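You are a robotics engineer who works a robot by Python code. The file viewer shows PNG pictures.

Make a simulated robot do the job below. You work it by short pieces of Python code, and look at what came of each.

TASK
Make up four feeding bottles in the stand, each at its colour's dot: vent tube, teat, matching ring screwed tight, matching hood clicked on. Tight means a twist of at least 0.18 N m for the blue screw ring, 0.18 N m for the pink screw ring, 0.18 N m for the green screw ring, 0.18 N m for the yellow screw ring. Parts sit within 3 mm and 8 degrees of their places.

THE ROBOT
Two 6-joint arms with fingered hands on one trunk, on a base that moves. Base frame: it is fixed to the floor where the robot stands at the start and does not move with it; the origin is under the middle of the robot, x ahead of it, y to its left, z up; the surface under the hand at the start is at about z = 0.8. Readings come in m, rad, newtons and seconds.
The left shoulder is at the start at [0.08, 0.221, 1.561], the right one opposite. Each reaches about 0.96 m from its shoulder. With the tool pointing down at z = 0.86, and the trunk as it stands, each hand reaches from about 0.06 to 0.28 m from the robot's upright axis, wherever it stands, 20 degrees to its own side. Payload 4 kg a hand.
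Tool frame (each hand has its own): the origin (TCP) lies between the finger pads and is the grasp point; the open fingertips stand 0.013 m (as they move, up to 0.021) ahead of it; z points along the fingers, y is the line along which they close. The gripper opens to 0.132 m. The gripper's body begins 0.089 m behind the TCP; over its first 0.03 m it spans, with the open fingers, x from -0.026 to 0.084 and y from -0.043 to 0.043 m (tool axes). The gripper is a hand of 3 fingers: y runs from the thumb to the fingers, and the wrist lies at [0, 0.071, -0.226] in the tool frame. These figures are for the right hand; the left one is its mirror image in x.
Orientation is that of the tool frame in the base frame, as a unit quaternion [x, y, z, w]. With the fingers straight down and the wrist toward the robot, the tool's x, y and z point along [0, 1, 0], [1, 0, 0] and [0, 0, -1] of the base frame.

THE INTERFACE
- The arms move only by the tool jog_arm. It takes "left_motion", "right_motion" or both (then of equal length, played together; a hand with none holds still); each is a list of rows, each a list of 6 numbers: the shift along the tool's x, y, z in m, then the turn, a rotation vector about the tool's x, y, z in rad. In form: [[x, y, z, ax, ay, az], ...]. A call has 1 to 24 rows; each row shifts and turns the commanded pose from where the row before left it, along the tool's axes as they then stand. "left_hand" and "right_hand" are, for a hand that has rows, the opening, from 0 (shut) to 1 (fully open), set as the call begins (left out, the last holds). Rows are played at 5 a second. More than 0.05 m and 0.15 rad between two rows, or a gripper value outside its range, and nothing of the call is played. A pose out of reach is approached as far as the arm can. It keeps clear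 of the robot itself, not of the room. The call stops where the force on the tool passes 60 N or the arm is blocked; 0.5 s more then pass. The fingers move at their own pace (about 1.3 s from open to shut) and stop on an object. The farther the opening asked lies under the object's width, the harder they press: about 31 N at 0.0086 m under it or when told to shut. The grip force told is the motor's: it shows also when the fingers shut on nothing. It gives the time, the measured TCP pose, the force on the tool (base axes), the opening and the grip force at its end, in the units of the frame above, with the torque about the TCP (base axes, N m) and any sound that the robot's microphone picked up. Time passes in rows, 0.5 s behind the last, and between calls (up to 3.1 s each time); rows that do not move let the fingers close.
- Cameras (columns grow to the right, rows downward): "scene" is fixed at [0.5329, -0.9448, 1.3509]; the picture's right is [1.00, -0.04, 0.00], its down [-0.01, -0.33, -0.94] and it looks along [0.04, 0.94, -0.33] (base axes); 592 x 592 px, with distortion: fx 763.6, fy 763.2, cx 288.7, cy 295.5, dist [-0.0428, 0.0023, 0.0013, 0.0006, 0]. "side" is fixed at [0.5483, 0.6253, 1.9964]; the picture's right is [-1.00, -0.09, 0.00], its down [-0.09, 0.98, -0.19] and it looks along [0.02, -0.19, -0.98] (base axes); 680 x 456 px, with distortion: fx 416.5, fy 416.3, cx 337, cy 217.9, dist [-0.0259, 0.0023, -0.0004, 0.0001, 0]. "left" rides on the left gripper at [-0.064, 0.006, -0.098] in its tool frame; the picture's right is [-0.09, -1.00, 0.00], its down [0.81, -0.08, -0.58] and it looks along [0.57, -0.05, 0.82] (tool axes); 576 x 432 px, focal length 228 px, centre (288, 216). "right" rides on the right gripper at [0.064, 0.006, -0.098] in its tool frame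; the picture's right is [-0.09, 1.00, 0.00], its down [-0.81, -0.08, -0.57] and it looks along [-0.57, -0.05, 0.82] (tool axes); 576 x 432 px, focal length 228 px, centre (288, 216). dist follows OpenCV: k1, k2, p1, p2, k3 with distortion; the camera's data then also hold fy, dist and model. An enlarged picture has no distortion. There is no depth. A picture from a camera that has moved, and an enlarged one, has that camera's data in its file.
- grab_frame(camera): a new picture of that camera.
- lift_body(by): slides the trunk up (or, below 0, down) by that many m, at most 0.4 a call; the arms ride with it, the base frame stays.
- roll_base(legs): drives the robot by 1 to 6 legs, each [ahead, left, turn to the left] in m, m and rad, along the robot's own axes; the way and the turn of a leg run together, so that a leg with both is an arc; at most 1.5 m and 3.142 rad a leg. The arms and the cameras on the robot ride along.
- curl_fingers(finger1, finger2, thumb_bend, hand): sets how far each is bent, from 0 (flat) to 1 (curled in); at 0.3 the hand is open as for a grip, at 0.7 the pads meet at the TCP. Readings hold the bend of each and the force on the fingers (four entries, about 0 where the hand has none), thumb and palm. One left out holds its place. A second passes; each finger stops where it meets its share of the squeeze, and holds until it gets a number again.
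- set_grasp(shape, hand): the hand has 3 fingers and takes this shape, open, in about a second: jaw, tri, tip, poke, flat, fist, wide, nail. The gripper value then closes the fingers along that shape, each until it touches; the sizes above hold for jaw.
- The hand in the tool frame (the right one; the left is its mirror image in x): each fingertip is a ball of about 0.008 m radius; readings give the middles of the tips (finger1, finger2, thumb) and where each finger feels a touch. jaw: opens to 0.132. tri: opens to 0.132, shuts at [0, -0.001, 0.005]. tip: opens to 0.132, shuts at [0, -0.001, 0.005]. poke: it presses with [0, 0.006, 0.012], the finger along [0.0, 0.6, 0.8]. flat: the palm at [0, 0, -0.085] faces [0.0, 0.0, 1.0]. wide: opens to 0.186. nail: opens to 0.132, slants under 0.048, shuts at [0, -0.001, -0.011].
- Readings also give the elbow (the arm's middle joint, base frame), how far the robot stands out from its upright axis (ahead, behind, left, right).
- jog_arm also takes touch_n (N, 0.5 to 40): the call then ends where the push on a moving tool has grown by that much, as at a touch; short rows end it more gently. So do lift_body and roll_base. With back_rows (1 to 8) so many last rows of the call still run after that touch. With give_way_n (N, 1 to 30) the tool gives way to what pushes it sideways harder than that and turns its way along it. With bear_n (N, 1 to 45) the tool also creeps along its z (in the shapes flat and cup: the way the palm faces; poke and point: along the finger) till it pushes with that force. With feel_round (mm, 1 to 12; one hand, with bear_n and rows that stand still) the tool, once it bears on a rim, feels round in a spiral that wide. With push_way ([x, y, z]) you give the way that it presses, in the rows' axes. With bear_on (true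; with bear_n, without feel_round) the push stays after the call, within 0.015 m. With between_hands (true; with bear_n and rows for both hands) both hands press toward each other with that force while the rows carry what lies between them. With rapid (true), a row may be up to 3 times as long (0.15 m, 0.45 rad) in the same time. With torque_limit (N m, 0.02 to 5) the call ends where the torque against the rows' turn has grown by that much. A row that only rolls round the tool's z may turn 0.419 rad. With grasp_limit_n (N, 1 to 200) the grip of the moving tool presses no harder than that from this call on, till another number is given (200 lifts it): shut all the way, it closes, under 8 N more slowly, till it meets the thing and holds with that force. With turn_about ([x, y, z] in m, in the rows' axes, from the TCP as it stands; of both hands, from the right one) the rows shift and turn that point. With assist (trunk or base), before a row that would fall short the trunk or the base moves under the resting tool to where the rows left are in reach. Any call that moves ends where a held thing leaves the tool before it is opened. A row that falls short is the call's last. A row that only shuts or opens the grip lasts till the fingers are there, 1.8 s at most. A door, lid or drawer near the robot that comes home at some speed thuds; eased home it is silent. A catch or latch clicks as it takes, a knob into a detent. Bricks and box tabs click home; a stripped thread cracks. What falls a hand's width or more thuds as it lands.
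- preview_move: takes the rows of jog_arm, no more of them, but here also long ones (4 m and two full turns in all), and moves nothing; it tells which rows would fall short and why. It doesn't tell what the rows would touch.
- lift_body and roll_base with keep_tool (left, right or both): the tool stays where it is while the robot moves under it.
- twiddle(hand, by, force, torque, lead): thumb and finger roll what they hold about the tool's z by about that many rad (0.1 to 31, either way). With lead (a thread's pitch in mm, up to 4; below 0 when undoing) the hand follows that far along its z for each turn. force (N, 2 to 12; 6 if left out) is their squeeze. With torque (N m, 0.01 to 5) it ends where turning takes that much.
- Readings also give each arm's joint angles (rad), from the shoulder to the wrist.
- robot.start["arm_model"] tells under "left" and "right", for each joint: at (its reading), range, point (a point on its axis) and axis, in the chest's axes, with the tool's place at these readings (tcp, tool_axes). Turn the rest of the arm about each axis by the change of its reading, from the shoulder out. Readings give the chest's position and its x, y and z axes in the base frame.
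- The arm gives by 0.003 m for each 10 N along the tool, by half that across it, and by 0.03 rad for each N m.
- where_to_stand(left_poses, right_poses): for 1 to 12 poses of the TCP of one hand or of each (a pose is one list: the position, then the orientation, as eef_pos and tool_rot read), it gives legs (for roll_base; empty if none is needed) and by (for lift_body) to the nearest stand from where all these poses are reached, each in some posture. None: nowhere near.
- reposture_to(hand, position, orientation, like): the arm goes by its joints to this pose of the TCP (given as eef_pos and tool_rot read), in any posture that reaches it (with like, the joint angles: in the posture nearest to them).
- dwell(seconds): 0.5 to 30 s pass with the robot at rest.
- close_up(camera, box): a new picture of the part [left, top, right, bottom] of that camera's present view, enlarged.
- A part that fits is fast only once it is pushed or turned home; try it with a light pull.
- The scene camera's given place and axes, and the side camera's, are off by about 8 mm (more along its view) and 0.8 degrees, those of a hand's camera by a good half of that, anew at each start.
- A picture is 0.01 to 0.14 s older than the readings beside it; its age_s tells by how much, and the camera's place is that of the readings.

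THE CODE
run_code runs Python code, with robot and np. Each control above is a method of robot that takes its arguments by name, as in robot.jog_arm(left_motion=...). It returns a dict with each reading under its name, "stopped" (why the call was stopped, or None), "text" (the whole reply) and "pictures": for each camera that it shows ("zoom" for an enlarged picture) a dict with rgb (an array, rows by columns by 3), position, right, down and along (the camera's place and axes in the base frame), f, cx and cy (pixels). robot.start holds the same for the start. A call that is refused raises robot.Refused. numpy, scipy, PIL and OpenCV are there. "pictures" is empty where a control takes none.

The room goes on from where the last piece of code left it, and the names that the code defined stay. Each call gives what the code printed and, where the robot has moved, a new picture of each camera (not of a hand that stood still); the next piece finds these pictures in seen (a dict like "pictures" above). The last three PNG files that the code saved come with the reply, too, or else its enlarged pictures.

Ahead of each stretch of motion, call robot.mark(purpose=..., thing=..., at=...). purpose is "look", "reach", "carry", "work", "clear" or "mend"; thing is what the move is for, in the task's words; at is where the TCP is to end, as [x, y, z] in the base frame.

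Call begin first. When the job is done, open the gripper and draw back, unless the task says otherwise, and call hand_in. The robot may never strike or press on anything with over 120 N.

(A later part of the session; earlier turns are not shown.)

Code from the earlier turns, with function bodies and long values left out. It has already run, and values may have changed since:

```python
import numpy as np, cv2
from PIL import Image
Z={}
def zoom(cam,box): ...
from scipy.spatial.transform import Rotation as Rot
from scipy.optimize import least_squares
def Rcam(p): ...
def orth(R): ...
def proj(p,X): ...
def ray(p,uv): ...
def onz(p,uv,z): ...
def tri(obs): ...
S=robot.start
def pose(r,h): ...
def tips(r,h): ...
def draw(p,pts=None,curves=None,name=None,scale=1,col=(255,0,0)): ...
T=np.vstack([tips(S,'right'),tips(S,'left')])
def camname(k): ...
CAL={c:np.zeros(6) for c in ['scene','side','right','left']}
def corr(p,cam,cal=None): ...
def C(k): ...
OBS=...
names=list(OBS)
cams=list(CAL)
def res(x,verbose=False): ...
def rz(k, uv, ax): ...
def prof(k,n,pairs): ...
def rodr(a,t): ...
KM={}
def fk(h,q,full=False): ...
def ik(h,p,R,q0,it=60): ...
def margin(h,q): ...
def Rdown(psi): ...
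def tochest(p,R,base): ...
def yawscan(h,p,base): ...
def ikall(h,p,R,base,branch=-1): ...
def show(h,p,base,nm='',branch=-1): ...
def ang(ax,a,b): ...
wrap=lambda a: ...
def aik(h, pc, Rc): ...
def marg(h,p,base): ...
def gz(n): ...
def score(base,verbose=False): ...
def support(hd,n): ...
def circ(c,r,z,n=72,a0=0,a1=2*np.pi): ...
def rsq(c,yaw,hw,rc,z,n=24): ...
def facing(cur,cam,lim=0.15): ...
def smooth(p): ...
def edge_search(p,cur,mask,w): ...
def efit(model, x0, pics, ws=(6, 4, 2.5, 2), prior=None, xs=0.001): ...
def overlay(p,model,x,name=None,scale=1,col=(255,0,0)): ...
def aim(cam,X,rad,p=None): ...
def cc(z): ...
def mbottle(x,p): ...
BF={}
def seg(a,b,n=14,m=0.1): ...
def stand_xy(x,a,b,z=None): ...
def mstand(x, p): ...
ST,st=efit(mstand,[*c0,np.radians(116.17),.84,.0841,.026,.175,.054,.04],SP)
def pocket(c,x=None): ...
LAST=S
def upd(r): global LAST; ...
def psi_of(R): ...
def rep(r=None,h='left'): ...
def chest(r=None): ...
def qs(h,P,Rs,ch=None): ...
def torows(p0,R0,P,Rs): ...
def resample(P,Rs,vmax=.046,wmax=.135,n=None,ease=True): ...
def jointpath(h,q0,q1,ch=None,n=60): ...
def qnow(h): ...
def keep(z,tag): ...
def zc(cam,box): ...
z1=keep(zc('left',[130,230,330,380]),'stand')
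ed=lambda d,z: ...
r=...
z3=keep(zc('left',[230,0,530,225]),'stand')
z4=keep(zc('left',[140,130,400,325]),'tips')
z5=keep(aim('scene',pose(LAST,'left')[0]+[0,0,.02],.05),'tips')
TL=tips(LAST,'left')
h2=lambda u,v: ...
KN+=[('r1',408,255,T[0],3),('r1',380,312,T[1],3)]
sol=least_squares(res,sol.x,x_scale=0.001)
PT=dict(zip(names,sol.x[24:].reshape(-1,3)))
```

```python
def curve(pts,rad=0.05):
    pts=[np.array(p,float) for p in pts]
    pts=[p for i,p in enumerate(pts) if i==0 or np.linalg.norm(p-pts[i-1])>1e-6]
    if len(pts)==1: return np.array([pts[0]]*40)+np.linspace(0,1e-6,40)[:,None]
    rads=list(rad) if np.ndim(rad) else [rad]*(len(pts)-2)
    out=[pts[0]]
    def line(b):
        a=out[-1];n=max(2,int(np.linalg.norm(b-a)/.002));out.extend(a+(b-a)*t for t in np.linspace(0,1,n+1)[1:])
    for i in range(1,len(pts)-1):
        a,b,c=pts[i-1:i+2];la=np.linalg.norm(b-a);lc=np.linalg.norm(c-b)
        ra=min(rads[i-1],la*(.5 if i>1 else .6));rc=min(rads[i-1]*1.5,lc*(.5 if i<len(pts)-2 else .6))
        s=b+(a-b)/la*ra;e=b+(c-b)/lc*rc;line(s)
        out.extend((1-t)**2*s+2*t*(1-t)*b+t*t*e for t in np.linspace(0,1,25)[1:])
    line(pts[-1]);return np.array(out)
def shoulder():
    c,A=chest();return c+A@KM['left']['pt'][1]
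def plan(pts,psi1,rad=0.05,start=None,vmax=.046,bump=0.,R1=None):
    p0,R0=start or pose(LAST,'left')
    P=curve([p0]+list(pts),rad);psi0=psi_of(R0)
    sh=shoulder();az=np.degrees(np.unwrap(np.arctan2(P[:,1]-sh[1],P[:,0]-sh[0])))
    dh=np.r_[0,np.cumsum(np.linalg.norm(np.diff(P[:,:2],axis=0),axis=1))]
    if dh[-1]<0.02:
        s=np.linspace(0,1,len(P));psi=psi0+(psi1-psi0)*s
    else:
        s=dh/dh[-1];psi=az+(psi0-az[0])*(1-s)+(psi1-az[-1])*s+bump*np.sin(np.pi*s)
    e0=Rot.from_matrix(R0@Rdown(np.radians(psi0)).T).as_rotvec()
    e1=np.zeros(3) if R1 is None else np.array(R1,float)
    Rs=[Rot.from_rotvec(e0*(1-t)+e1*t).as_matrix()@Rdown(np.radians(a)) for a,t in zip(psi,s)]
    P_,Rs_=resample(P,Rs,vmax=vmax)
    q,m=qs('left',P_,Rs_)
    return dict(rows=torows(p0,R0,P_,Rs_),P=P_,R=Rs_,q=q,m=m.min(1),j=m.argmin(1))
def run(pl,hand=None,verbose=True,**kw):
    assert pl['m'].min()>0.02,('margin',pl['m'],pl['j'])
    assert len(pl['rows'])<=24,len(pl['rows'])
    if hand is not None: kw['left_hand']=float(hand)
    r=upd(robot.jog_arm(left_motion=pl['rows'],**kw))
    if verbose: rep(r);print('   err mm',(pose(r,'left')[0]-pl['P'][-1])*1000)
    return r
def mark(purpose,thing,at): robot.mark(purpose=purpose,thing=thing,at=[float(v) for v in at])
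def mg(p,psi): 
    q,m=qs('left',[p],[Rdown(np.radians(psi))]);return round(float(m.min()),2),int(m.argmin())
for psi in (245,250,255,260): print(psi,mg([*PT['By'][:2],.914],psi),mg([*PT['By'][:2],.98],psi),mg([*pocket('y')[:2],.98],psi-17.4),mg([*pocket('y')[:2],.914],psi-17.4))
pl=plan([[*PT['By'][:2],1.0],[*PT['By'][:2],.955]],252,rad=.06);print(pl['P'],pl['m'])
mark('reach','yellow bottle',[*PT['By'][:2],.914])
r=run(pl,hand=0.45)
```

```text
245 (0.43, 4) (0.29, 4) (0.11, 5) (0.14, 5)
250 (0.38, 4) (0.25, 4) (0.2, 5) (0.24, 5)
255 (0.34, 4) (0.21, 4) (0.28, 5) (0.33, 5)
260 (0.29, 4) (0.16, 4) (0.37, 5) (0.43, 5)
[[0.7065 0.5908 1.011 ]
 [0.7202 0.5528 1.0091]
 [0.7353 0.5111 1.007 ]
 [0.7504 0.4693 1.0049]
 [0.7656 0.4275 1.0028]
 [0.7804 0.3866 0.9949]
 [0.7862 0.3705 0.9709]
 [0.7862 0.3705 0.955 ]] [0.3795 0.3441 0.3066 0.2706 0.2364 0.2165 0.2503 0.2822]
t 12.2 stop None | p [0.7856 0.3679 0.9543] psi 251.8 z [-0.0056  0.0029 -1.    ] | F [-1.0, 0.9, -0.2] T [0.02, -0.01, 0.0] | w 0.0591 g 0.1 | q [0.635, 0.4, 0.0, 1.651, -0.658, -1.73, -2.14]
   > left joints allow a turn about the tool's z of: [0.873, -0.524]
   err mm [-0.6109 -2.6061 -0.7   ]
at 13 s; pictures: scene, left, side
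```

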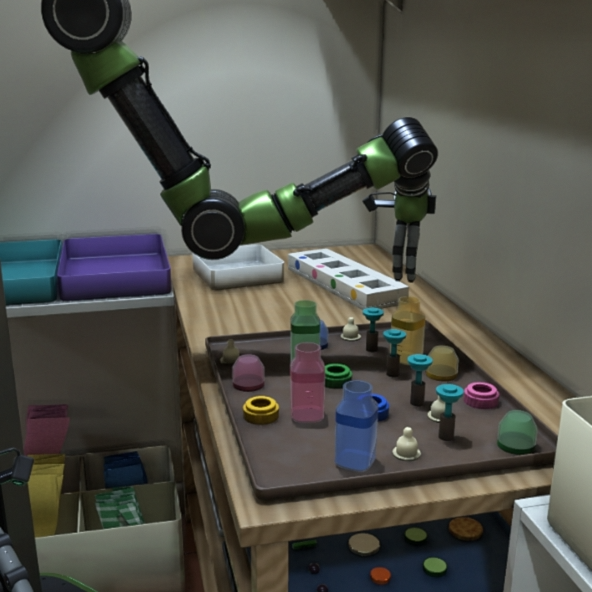

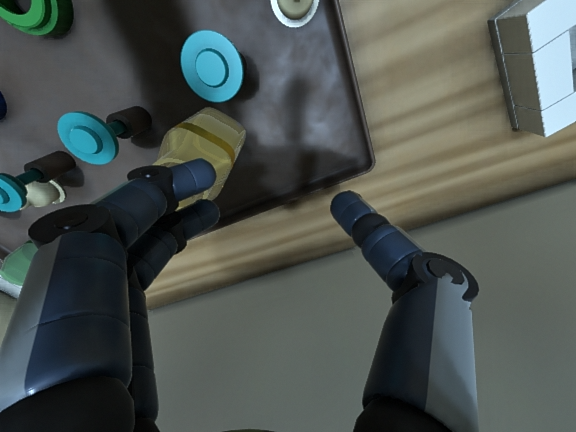

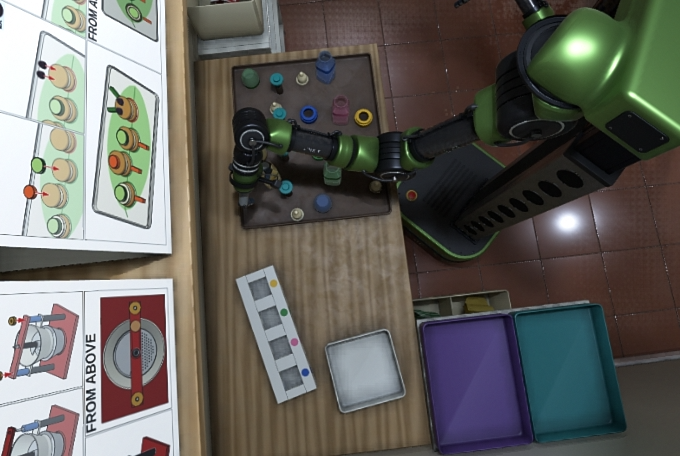

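```python
za=aim('scene',[.786,.36,.89],.09);zb=aim('side',[.77,.35,.87],.09);zl=zc('left',[100,0,400,225])
print(r['text'])
overlay(cc(za),mbottle,BF['By'],'a.png');overlay(cc(zb),mbottle,BF['By'],'b.png');overlay(cc(zl),mbottle,BF['By'],'c.png');
```

```text
time_s: 12.2
left_eef_pos: [0.7856, 0.3679, 0.9543]
left_tool_rot: [0.987, -0.158, -0.003, -0.001]
left_wrist_force: [-1.0, 0.9, -0.2]
left_wrist_torque: [0.02, -0.01, 0.0]
left_grip_width: 0.0591
left_grip_force: 0.1
left_shape: jaw
left_bend: [0.52, 0.52, 0.52]
left_finger forces: [0.0, 0.0, 0.0, 0.1, 0.0, 0.0]
left_fingertips: [[-0.0119, 0.0377, 0.0045], [0.0124, 0.0381, 0.0052], [0.0007, -0.038, 0.0032]]
left_joint angles: [0.635, 0.4, 0.0, 1.651, -0.658, -1.73, -2.14]
left_elbow: [0.4419, 0.2902, 1.0551]
right_eef_pos: [0.2796, -0.3827, 0.8543]
right_tool_rot: [0.872, 0.327, 0.126, 0.342]
right_wrist_force: [0.1, 1.7, -1.0]
right_wrist_torque: [-0.04, 0.0, 0.03]
right_grip_width: 0.1319
right_grip_force: 0.0
right_shape: jaw
right_bend: [0.3, 0.3, 0.3]
right_finger forces: [0.0, 0.0, 0.1, 0.0, 0.0, 0.1]
right_fingertips: [[0.0122, 0.0744, 0.0041], [-0.0117, 0.074, 0.005], [0.0003, -0.0746, 0.0041]]
right_joint angles: [0.248, -0.204, 0.0, 2.049, -0.002, -1.794, 0.005]
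right_elbow: [-0.0157, -0.0488, 1.0125]
left joints allow a turn about the tool's z of: [0.873, -0.524]
trunk travel left (down, up): [-0.639, 0.201]
robot x, y, heading: [0.066, 0.145, -0.599]
stands out: [0.547, 0.29, 0.66, 0.356]
chest position: [0.0729, 0.1465, 1.3857]
chest axes: [[0.8251, -0.5649, -0.0018], [0.5649, 0.8252, -0.0007], [0.0019, -0.0004, 1.0]]
at 13 s; pictures: a.png, b.png, c.png
```

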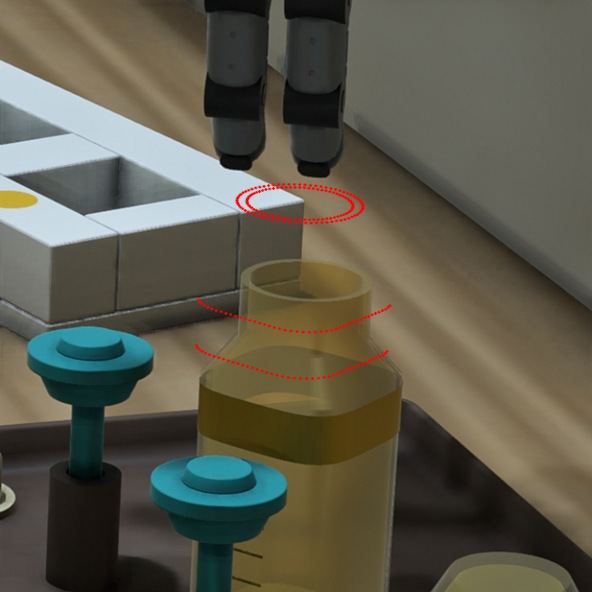

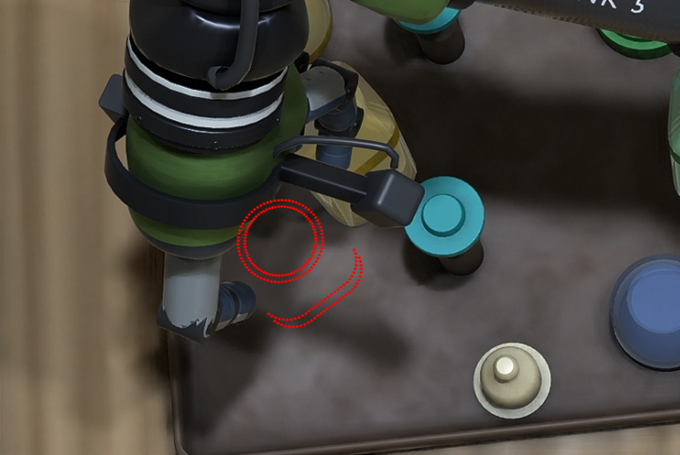

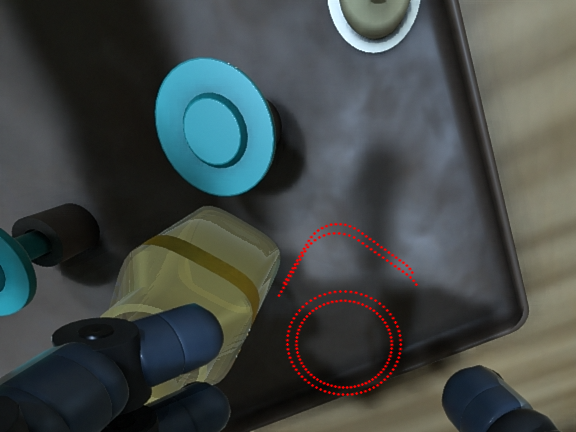

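```python
g=onz(cc(za),(306,279),.9172);print(g)
best=[]
for y0 in (-60,-50,-40,-30):
    x,st=efit(mbottle,[g[0],g[1],np.radians(y0),.025,.014,.8861,.8711],[cc(za),cc(zl)],prior=lambda y:(y[3:]-[.025,.014,.8861,.8711])/[.0001,.0001,.0002,.0002],ws=(10,6,4,2.5,2))
    print(x,np.degrees(x[2]),st);best.append((st[1]/st[0]**2,x))
xy=min(best,key=lambda t:t[0])[1]
Image.fromarray(np.hstack([overlay(cc(za),mbottle,xy)[100:532],overlay(cc(zl),mbottle,xy)])).save('a.png')
d=np.abs(seen['scene']['rgb'].astype(int)-S['pictures']['scene']['rgb']).max(2)
Image.fromarray(np.clip(cv2.resize(d[230:520,180:580].astype(np.uint8),None,fx=2.5,fy=2.5).astype(int)*4,0,255).astype(np.uint8)).save('b.png')
zf=keep(zc('left',[0,0,288,216]),'tray');Image.fromarray(cv2.resize(zf['rgb'],None,fx=2,fy=2,interpolation=cv2.INTER_CUBIC)).save('c.png')
```

```text
[0.7775 0.2987 0.9172]
[ 0.7775  0.2982 -0.7607  0.025   0.014   0.8861  0.8713] -43.58377375691391 (307, 0.27)
[ 0.7774  0.2981 -0.7575  0.025   0.014   0.8861  0.8712] -43.39971101824957 (307, 0.29)
[ 0.7775  0.2981 -0.7575  0.025   0.014   0.8861  0.8712] -43.403266362536996 (309, 0.27)
[ 0.7775  0.2982 -0.7597  0.025   0.014   0.8861  0.8713] -43.528817555386006 (307, 0.26)
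at 13 s; pictures: a.png, b.png, c.png
```

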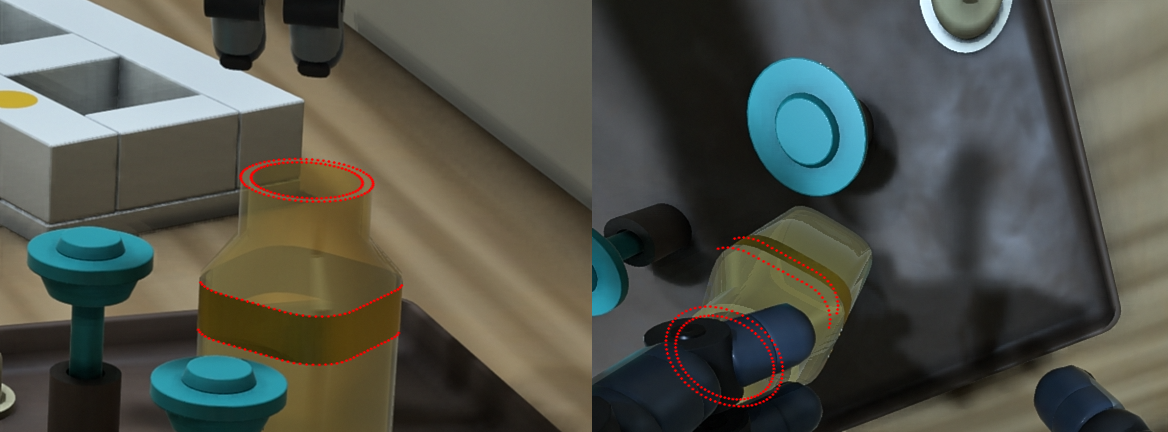

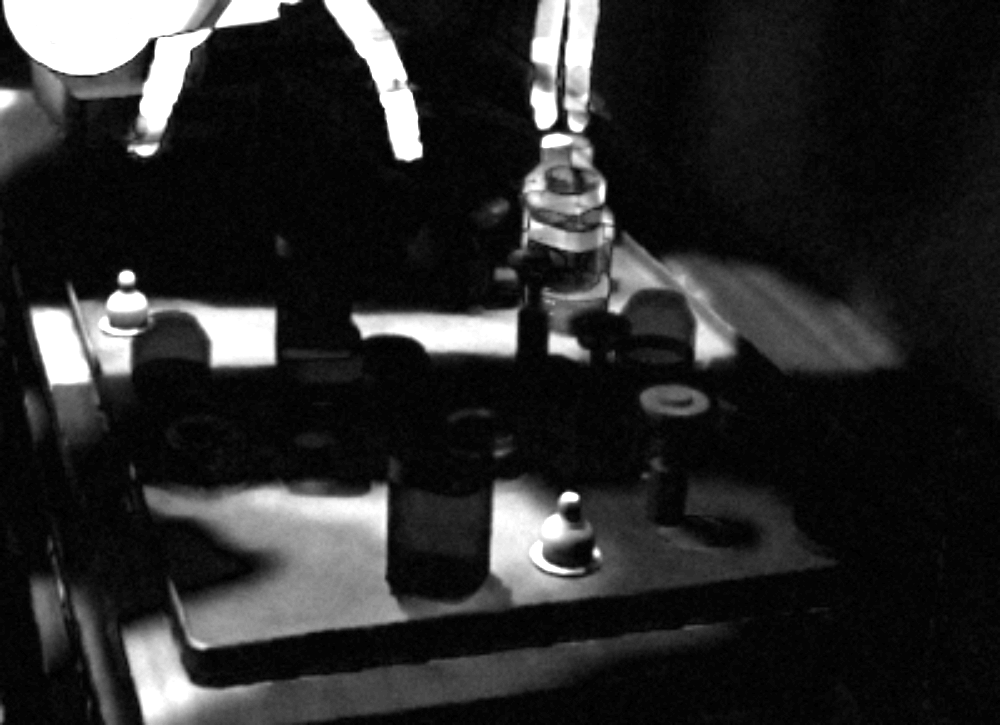

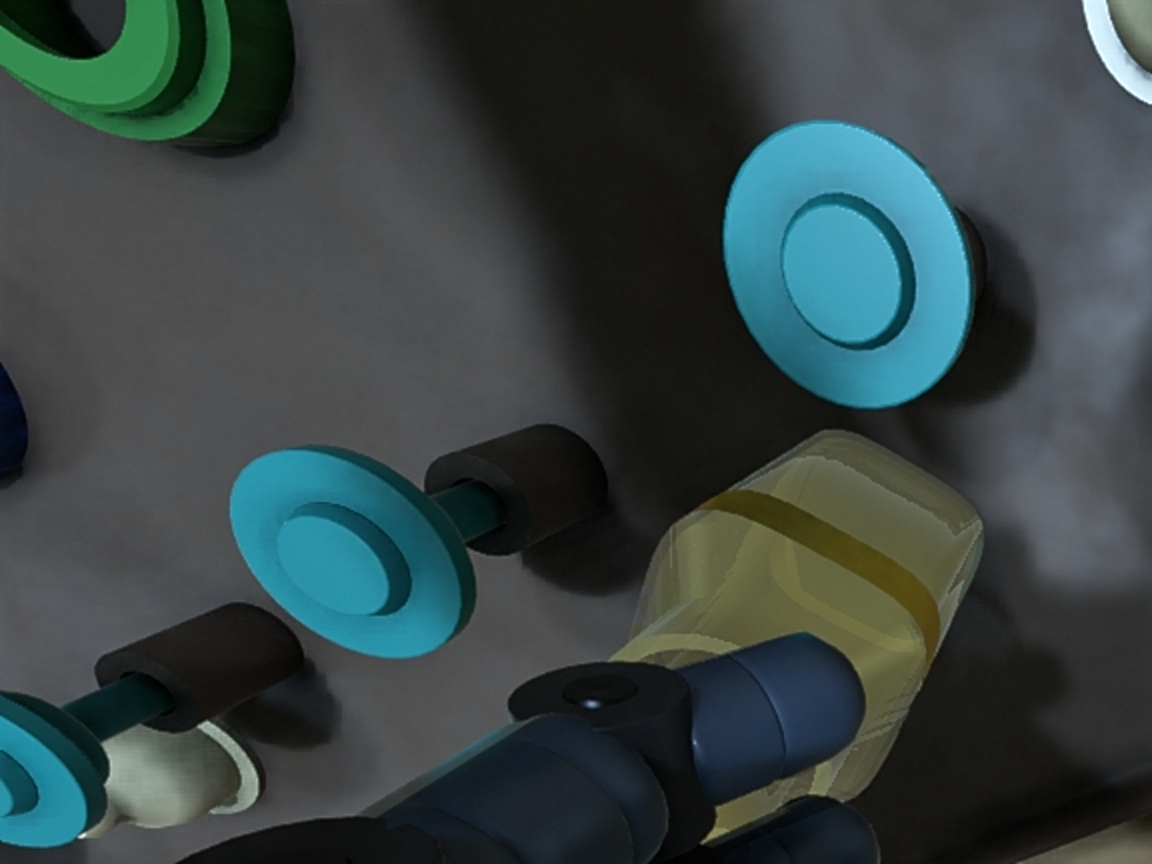

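```python
import time
Z['l_5']=zf;Z['l_6']=zl
OBS['V4'].append(('l_5',*h2(841,274)));OBS['V3'].append(('l_5',*h2(333,563)))
KN=[k for k in KN if k[0] not in('r1','l_a')]
sol=least_squares(res,sol.x,x_scale=0.001)
res(sol.x,True)
for i,c in enumerate(cams): CAL[c]=sol.x[6*i:6*i+6].copy();print(c,CAL[c])
PT=dict(zip(names,sol.x[24:].reshape(-1,3)))
for n in ['V1','V4','T4','By','Bb','Sdy','Sdb']: print(n,PT[n])
print(sol.cost)
g=onz(cc(za),(306,279),.9172);print(g)
draw(cc(zf),curves=[circ(g,.019,.9172),rsq(g,np.radians(-43.5),.025,.014,.8861),rsq(g,np.radians(-43.5),.025,.014,.8711),circ(PT['V4'],.0188,.8795),circ(PT['V3'],.0188,.8795),circ(PT['V2'],.0188,.8795),circ(PT['Rg'],.0222,.8283),circ(PT['T3'],.019,.808)],name='a.png',scale=2);
```

```text
T1 sd_a [ 1.5782 -0.0767]
Ry sd_c [-0.7112 -1.507 ]
Bp sd_t1 [-0.8155  1.4104]
Sdp sc_s1 [-0.5505  1.2591]
Sdb sc_s1 [-0.3166  1.5099]
Sy1 sc_s1 [ 1.8201 -1.5914]
Sy1 sd_s1 [ 1.5122 -0.0817]
Sy2 sc_s1 [1.7063 0.2492]
Sy2 sd_s1 [1.2054 0.5262]
kn sc_t1 [-1.4165 -0.6466]
kn sc_t1 [4.323  3.0285]
kn sc_t2 [ 1.3881 -2.2991]
kn sc_t2 [1.9513 1.1755]
kn sd_t1 [ 1.0587 -1.7259]
kn sd_t1 [-0.406  -2.1344]
kn l_4 [-1.224  -3.6936]
kn l_4 [-0.0311 -2.8092]
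kn l_4 [2.3467 1.3255]
kn sc_t3 [-3.4728 -1.7589]
scene [-0.0039  0.0025  0.0025  0.0063 -0.0067 -0.0058]
side [-0.0037  0.0024 -0.0079  0.0006 -0.001  -0.0032]
right [-0.0047  0.001   0.0042  0.0051 -0.0042 -0.0096]
left [ 0.0052  0.0001  0.0012 -0.0034  0.0084 -0.0029]
V1 [0.7858 0.0181 0.8842]
V4 [0.7217 0.3412 0.8841]
T4 [0.467  0.2981 0.8453]
By [0.7862 0.3702 0.9175]
Bb [ 0.6479 -0.045   0.9174]
Sdy [0.7302 0.6081 0.8409]
Sdb [0.6187 0.8341 0.8409]
44.15380864351005
[0.7776 0.2991 0.9172]
at 13 s; pictures: a.png
```

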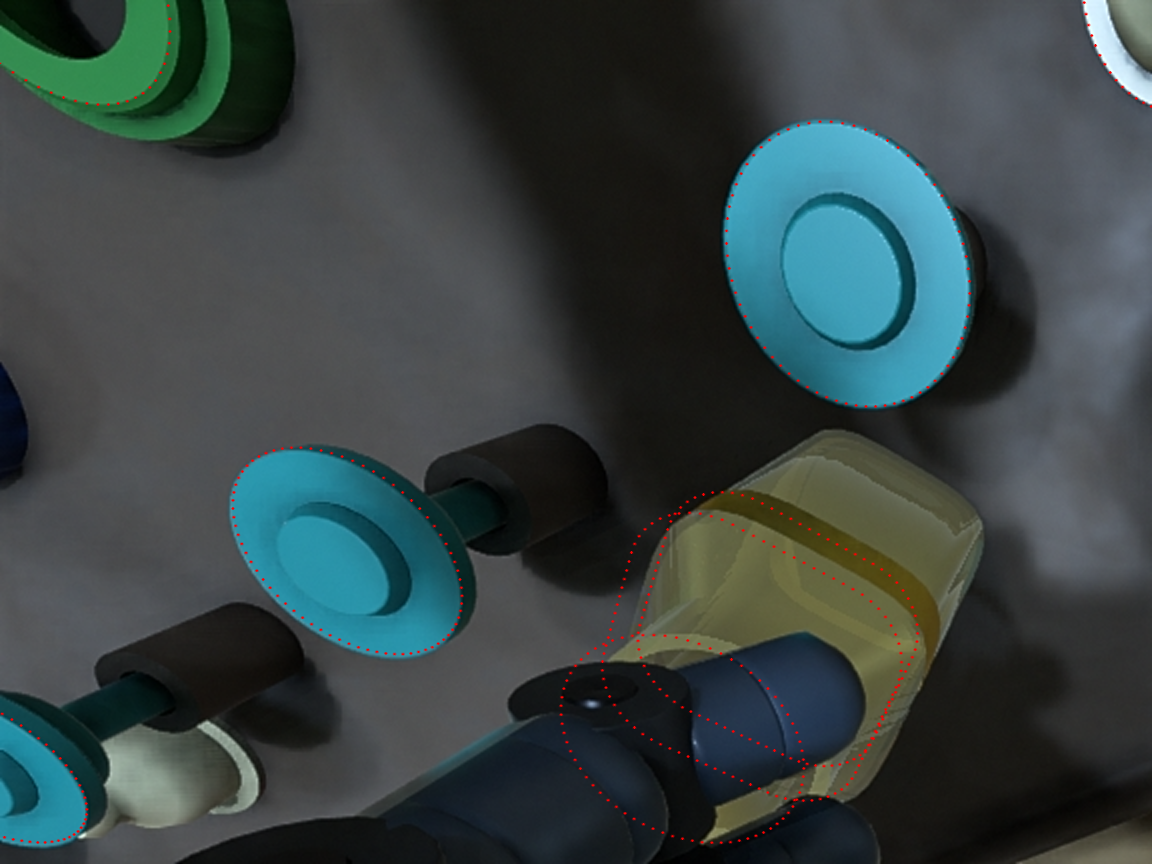

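```python
def mb6(x,p):
    # x: neck top centre xyz, yaw, tilt x, tilt y
    R=Rot.from_rotvec([x[4],x[5],0]).as_matrix();c=np.array(x[:3]);A=np.ones(72,bool)
    out=[(circ((0,0),.019,0)@R.T+c,A),(circ((0,0),.016,0)@R.T+c,A)]
    for z in (-.0311,-.0461):
        cur=rsq((0,0),x[3],.025,.014,z)@R.T+c;out.append((cur,facing(cur,p['position'],0.1)))
    return out
best=[]
for dy in (0,.003,.006,.009):
  for dx in (0,.002):
    x0=np.array([g[0]+dx,g[1]+dy,.9172-dy*.33,np.radians(-43.5),0,0])
    x,st=efit(mb6,x0,[cc(za),cc(zf),cc(zb)],prior=lambda y:y[4:]/.01,ws=(6,4,2.5,2));print(x,np.degrees(x[3]).round(1),st);best.append((st[1]/st[0]**2,x))
xy=min(best,key=lambda t:t[0])[1]
overlay(cc(za),mb6,xy,'a.png',2);overlay(cc(zf),mb6,xy,'b.png',2);overlay(cc(zb),mb6,xy,'c.png',2);
```

```text
[ 0.778   0.3008  0.9164 -0.7658  0.0072 -0.0032] -43.9 (461, 0.46)
[ 0.7787  0.2996  0.9165 -0.8668 -0.0256 -0.0325] -49.7 (408, 0.64)
[ 0.7784  0.3029  0.9157 -0.752   0.0076 -0.0042] -43.1 (513, 0.45)
[ 0.7785  0.3032  0.9156 -0.7555  0.0065 -0.0074] -43.3 (513, 0.45)
[ 0.7786  0.3033  0.9155 -0.7583  0.0059 -0.0084] -43.4 (515, 0.47)
[ 0.7786  0.3033  0.9155 -0.7582  0.0062 -0.0088] -43.4 (519, 0.47)
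[ 0.7785  0.3081  0.9136 -0.6979 -0.0046  0.0358] -40.0 (406, 0.53)
[ 0.7792  0.3074  0.914  -0.7438  0.0067 -0.    ] -42.6 (435, 0.57)
at 13 s; pictures: a.png, b.png, c.png
```

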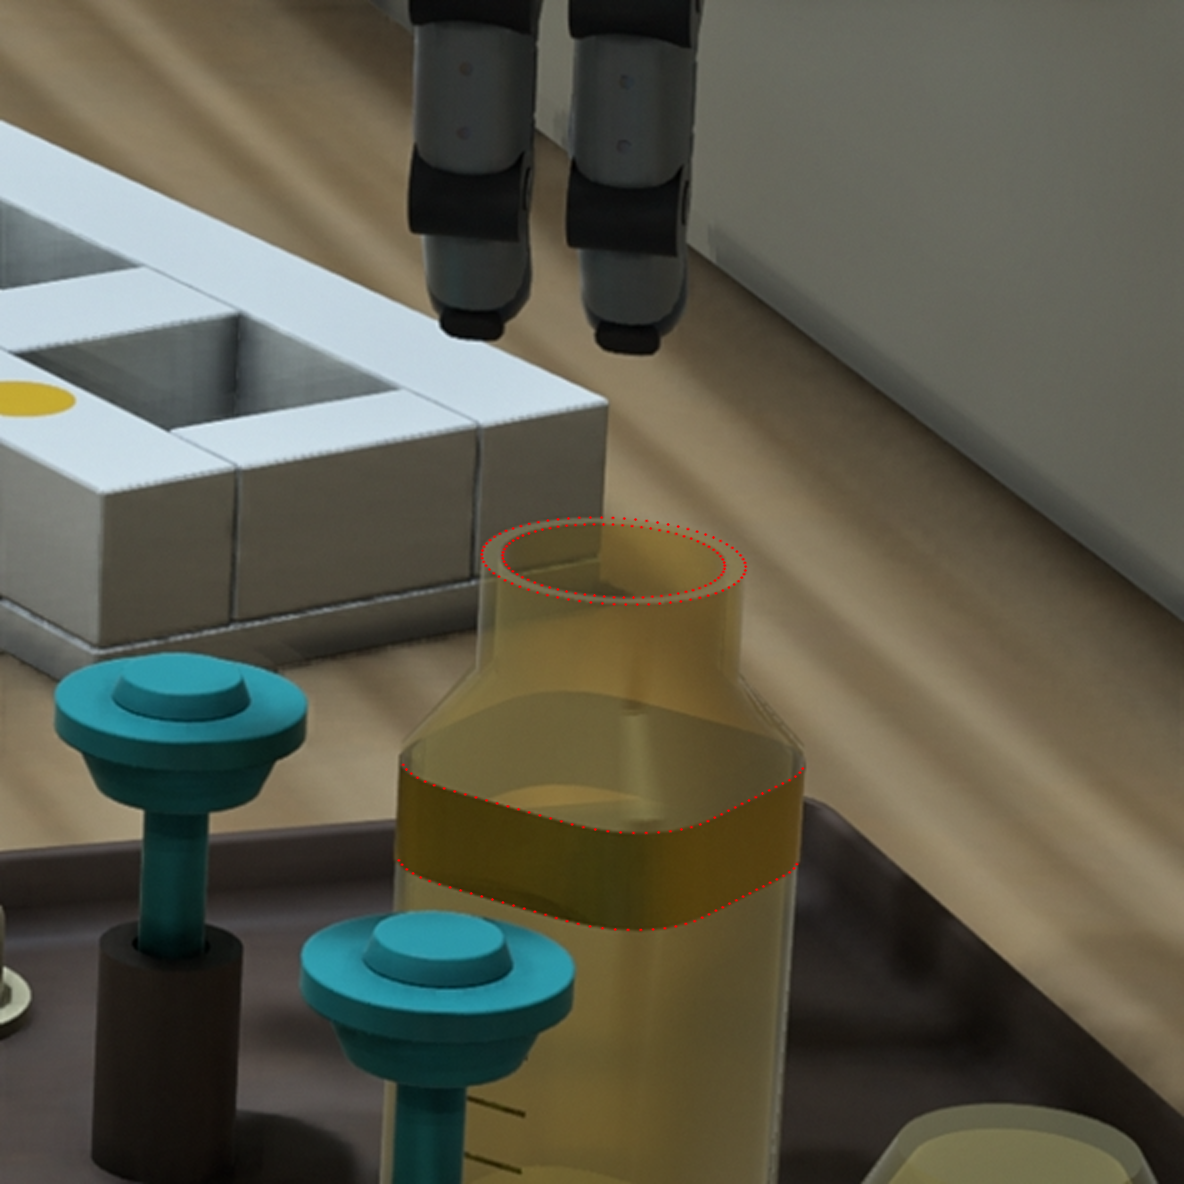

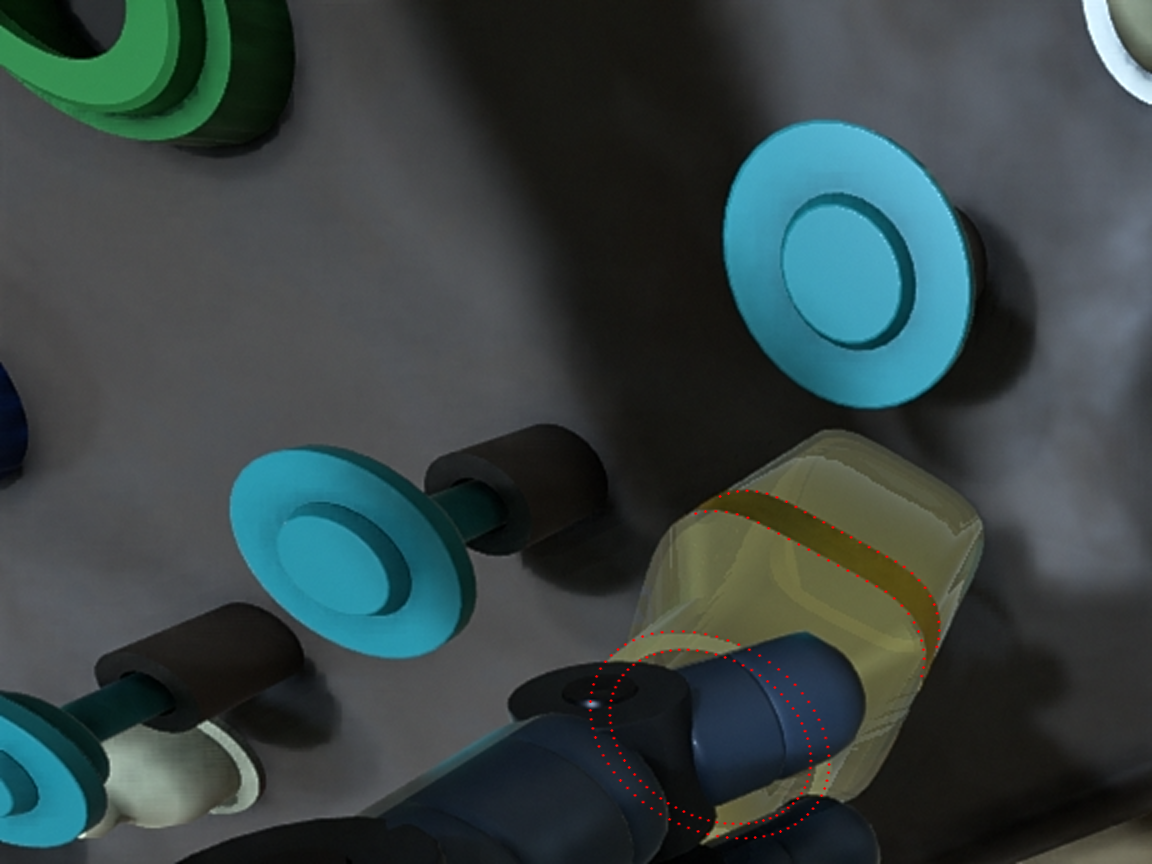

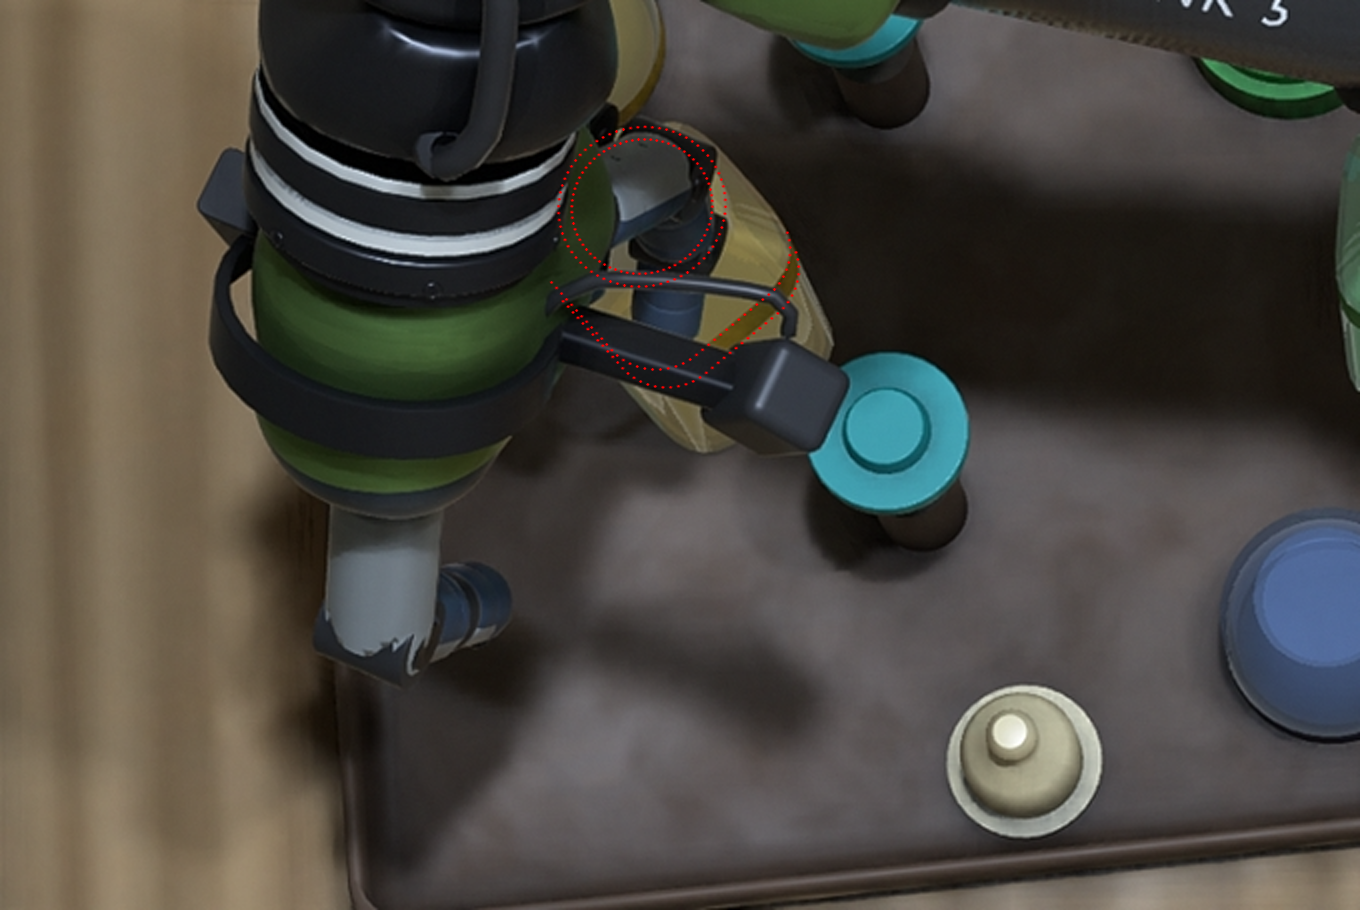

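```python
from scipy.sparse import lil_matrix
# ---- global edge adjustment ----
PAR={};SIG={};PRI={}
def addp(k,v,sig=None,pri=None):
    PAR[k]=np.atleast_1d(np.array(v,float)).copy();SIG[k]=np.broadcast_to(np.array(1. if sig is None else sig,float),PAR[k].shape).copy();PRI[k]=PAR[k].copy() if pri is None else np.array(pri,float)
for c in ['scene','side','left','right']:
    s=1 if c in('scene','side') else .6
    addp(c,CAL[c],np.array([.005,.005,.01,.009,.009,.009])*s,np.zeros(6))
addp('stand',np.r_[(PT['Sy1'][:2]+PT['Sy3'][:2])/2+1.5*.0841*np.array([np.cos(ST[2]),np.sin(ST[2])]),ST[2],.8409,ST[4:]],[1,1,1,1,.001,.001,.002,.002,.002])
for n in PT:
    if n[0] in 'VTR': addp(n,PT[n][:2])
    if n[0]=='B': addp(n,[*PT[n][:2],BF[n][2]])
addp('By2',[.7785,.3032,np.radians(-43.3)])
addp('V',[.0189,.8798,.0087,.8841],[.001,.003,.001,.003])
addp('T',[.019,.8085,.0034,.8453],[.001,.003,.001,.003])
addp('R',[.0222,.8287,.0152,.0268,.8211],[.001,.003,.001,.001,.003])
addp('B',[.019,.016,.9172,.025,.014,.8861,.8711],[.001,.001,.003,.001,.002,.003,.003])
addp('tip',[.0085],[.001])
def ones(n): return np.ones(n,bool)
def feat(n,P,p,raw):
    if n=='stand': return mstand(P['stand'],p)
    if n=='tips':
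        out=[];r_=raw['r'];pp,R=pose(r_,'left')
        for i,tp in enumerate(tips(r_,'left')):
            v=tp-p['position'];D=np.linalg.norm(v);v/=D;rr=P['tip'][0]
            dirn=R@np.array([0,-1. if i<2 else 1.,.2]);e1=dirn-v*(dirn@v);e1/=np.linalg.norm(e1);e2=np.cross(v,e1)
            a=np.radians(np.linspace(-75,75,30))[:,None]
            out.append((tp-v*rr*rr/D+rr*np.sqrt(1-rr*rr/D/D)*(np.cos(a)*e1+np.sin(a)*e2),ones(30)))
        return out
    c=P[n];s=P[n[0]]
    if n[0]=='V': return [(circ(c,s[0],s[1],48),ones(48)),(circ(c,s[2],s[3],24),ones(24))]
    if n[0]=='T':
        cur=circ(c,s[0],s[1],48);v=p['position']-np.r_[c,s[1]];steep=v[2]>2.5*np.hypot(v[0],v[1])
        return [(cur,ones(48) if steep else facing(cur,p['position'],-0.3)),(circ(c,s[2],s[3],16),ones(16))]
    if n[0]=='R':
        cur=circ(c,s[3],s[4],48);return [(circ(c,s[0],s[1],48),ones(48)),(circ(c,s[2],s[1],48),ones(48)),(cur,facing(cur,p['position'],-0.2))]
    if n[0]=='B':
        out=[(circ(c,s[0],s[2],48),ones(48)),(circ(c,s[1],s[2],48),ones(48))]
        for z in s[5:7]:
            cur=rsq(c,c[2],s[3],s[4],z,16);out.append((cur,facing(cur,p['position'],0.1)))
        return out
VIEWS=[]
def addview(z,cam,objs,pk=None):
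    if pk and pk not in PAR: addp(pk,np.zeros(6),[.0004]*3+[.0012]*3)
    VIEWS.append((z,cam,objs,pk))
def camv(z,cam,pk,P,n):
    return corr(z,cam,{cam:P[cam]+(P[pk] if pk and n!='tips' else 0)})
def deps(n,cam,pk): return [cam]+([pk] if pk and n!='tips' else [])+({'stand':['stand'],'tips':['tip']}.get(n) or [n,n[0]])
def ba(ws=(4,2.5,2),free=None,views=None,verbose=True):
    views=views or VIEWS
    keys=[k for k in PAR if free is None or k in free];off={};o=0
    for k in keys: off[k]=o;o+=len(PAR[k])
    for w in ws:
        items=[]
        for z,cam,objs,pk in views:
            smooth(z)
            for n in objs:
                p=camv(z,cam,pk,PAR,n);M=[edge_search(p,c,m,w) for c,m in feat(n,PAR,p,z)]
                items.append((z,cam,pk,n,M))
        def rs(it,P):
            z,cam,pk,n,M=it;p=camv(z,cam,pk,P,n);F=feat(n,P,p,z)
            uv=proj(p,np.vstack([c for c,_ in F]))
            return ((uv-np.vstack([m[0] for m in M]))*np.vstack([m[1] for m in M])).sum(1)[np.concatenate([m[2] for m in M])]
        for itn in range(2):
            H=np.zeros((o,o));g=np.zeros(o)
            for it in items:
                e=rs(it,PAR)
                if len(e)<6: continue
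                cols=[];idx=[]
                for k in deps(it[3],it[1],it[2]):
                    if k not in off: continue
                    for i in range(len(PAR[k])):
                        Q=dict(PAR);Q[k]=PAR[k].copy();Q[k][i]+=1e-6;cols.append((rs(it,Q)-e)/1e-6);idx.append(off[k]+i)
                if not cols: continue
                J=np.array(cols).T;wt=1/(1+(e/(.35*w))**2)/(.5**2)*min(1,(30 if it[3]=='stand' else 10)/len(e))*(.15 if it[3]=='tips' else 1)
                H[np.ix_(idx,idx)]+=J.T@(wt[:,None]*J);g[idx]+=J.T@(wt*e)
            for k in keys:
                sl=slice(off[k],off[k]+len(PAR[k]));H[sl,sl]+=np.diag(1/SIG[k]**2);g[sl]+=(PAR[k]-PRI[k])/SIG[k]**2
            dx=-np.linalg.solve(H,g)
            for k in keys: PAR[k]=PAR[k]+dx[off[k]:off[k]+len(PAR[k])]
    for c in CAL: CAL[c]=PAR[c].copy()
    sd=np.sqrt(np.diag(np.linalg.inv(H)));SD={k:sd[off[k]:off[k]+len(PAR[k])] for k in keys}
    if verbose:
        print('fits:',' '.join('%s/%s:%d,%.1f'%(it[1][:2],it[3],len(rs(it,PAR)),np.median(np.abs(rs(it,PAR)))) for it in items if len(rs(it,PAR))>5 and (verbose>1 or np.median(np.abs(rs(it,PAR)))>.7)))
    return SD
def showview(v,name=None,scale=1):
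    z,cam,objs,pk=v;im=z
    for n in objs:
        p=camv(z,cam,pk,PAR,n);p['rgb']=im['rgb'] if im is z else im['rgb']
    out=None;base_=cv2.resize(z['rgb'],None,fx=scale,fy=scale,interpolation=cv2.INTER_CUBIC)
    for n in objs:
        p=camv(z,cam,pk,PAR,n)
        for c,m in feat(n,PAR,p,z):
            if m.any():
                for u in (proj(p,c[m])+.5)*scale-.5:
                    if np.all(np.abs(u)<1e4): cv2.circle(base_,(int(u[0]*16),int(u[1]*16)),12,(255,0,0),-1,cv2.LINE_AA,4)
    if name: Image.fromarray(base_).save(name)
    return base_
for k,objs in [('sc_a',['V1','T1']),('sc_b',['Rp']),('sc_c',['Bb']),('sc_d',['T4','Ry']),('sc_e',['Bp','Rg']),('sc_f',['V4','V3','V2','T3','By']),('sc_s1',['stand','Bg']),
               ('sd_a',['V1','V2','T1','Rp','Rb']),('sd_b',['V3','V4','Rg','Bg','By','T3']),('sd_c',['Bp','Ry','T4','Bg']),('sd_s1',['stand']),('sd_s2',['stand']),('sd_t1',['Bb','Bp'])]:
    addview(Z[k],camname(k),objs)
addview(Z['r_a'],'right',['Ry','Bp','Rb'],'pr0');addview(Z['r_b'],'right',['V2','T2'],'pr0')
addview(z1,'left',['stand'],'p1');addview(z3,'left',['stand'],'p2');addview(z4,'left',['stand','tips'],'p2')
addview(zf,'left',['V4','V3','Rg','By2'],'p3');addview(za,'scene',['By2','V4','V3'])
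z7=keep(zc('left',[140,130,400,325]),'tips');addview(z7,'left',['tips'],'p3')
z8=keep(zc('left',[400,10,576,142]),'stand');addview(z8,'left',['stand'],'p3')
t0=time.time();SD=ba(ws=(5,4,3,2),verbose=2);print(time.time()-t0)
for k in PAR: print(k,PAR[k],(SD[k]*1000).round(1))
showview(VIEWS[17],'a.png',2);showview(VIEWS[16],'b.png',2);
```

```text
fits: sc/V1:63,0.2 sc/T1:43,0.2 sc/Rp:101,0.3 sc/Bb:154,0.2 sc/T4:44,0.1 sc/Ry:112,0.3 sc/Bp:143,0.1 sc/Rg:101,0.3 sc/V4:69,0.3 sc/V3:67,0.2 sc/V2:64,0.2 sc/T3:45,0.1 sc/By:146,0.2 sc/stand:423,0.5 sc/Bg:134,0.1 si/V1:72,0.2 si/V2:72,0.2 si/T1:45,0.2 si/Rp:118,0.3 si/Rb:123,0.3 si/V3:72,0.2 si/V4:72,0.2 si/Rg:121,0.2 si/Bg:137,0.2 si/By:142,0.2 si/T3:64,0.0 si/Bp:133,0.2 si/Ry:117,0.2 si/T4:64,0.2 si/Bg:138,0.2 si/stand:241,0.3 si/stand:240,0.2 si/Bb:129,0.2 si/Bp:126,0.2 ri/Ry:113,0.3 ri/Bp:132,0.2 ri/Rb:116,0.3 ri/V2:72,0.2 ri/T2:44,0.2 le/stand:475,0.2 le/stand:355,0.2 le/stand:163,0.2 le/tips:38,1.1 le/V4:72,0.3 le/V3:72,0.2 le/Rg:33,0.2 le/By2:88,0.7 sc/By2:46,1.0 sc/V4:69,0.3 sc/V3:72,0.2 le/tips:50,0.7 le/stand:54,0.2
43.43673253059387
scene [-0.0032  0.0011  0.0057  0.0049 -0.006  -0.006 ] [1.9 0.8 2.  0.2 1.2 0.5]
side [-0.0033 -0.0027 -0.0046 -0.0034 -0.0026 -0.002 ] [1.1 1.2 1.4 1.  0.9 1.3]
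left [ 0.0055  0.0009  0.0025 -0.0035  0.0052 -0.001 ] [0.2 0.2 0.9 1.1 1.  1.3]
right [-0.002  -0.0009  0.0041  0.0063 -0.0092 -0.0077] [0.8 0.8 0.8 2.  1.8 1.7]
stand [0.7122 0.7376 2.0274 0.8401 0.0838 0.026  0.1746 0.0548 0.0401] [0.7 0.4 1.3 0.8 0.1 0.  0.2 0.1 0.1]
V1 [0.7868 0.0185] [0.8 0.8]
V2 [0.7656 0.1259] [0.7 0.6]
V3 [0.7443 0.2334] [0.6 0.5]
V4 [0.7231 0.341 ] [0.5 0.4]
T1 [ 0.722  -0.0261] [0.8 0.8]
T2 [0.7919 0.0794] [0.7 0.7]
T3 [0.6912 0.4023] [0.5 0.4]
T4 [0.4689 0.2975] [0.6 0.5]
Rp [0.867 0.129] [0.7 0.7]
Rb [0.6889 0.0929] [0.7 0.7]
Ry [0.5222 0.0887] [0.7 0.7]
Rg [0.6453 0.2065] [0.6 0.6]
Bb [ 0.6489 -0.044  -0.46  ] [ 0.8  0.8 13.3]
Bp [0.5915 0.0895 0.0338] [ 0.7  0.7 12.4]
Bg [0.5979 0.2809 0.0195] [ 0.6  0.5 20.7]
By [ 0.7874  0.3698 -0.8125] [ 0.6  0.5 19.8]
By2 [ 0.7789  0.3026 -0.7526] [ 0.6  0.5 16.5]
V [0.019  0.8804 0.0089 0.8842] [0.  0.7 0.  0.7]
T [0.019  0.8086 0.0041 0.8451] [0.  0.8 0.  0.8]
R [0.0224 0.8286 0.0153 0.0265 0.8217] [0.1 0.8 0.  0.1 0.8]
B [0.019  0.0163 0.9173 0.0252 0.0144 0.8865 0.8717] [0.  0.  0.7 0.1 0.3 0.7 0.8]
tip [0.0089] [0.2]
pr0 [-0.     -0.      0.      0.0003 -0.0005 -0.0004] [0.4 0.4 0.4 1.2 1.2 1.2]
p1 [ 0.0001 -0.0001 -0.0001 -0.0001  0.0004  0.0002] [0.4 0.4 0.4 1.  1.  1. ]
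p2 [ 0.     -0.0001  0.0001  0.      0.0003 -0.0005] [0.3 0.3 0.3 1.  1.  0.9]
p3 [-0.      0.0002  0.     -0.0001 -0.0005  0.0002] [0.3 0.3 0.3 1.  0.9 0.9]
at 13 s; pictures: a.png, b.png
```

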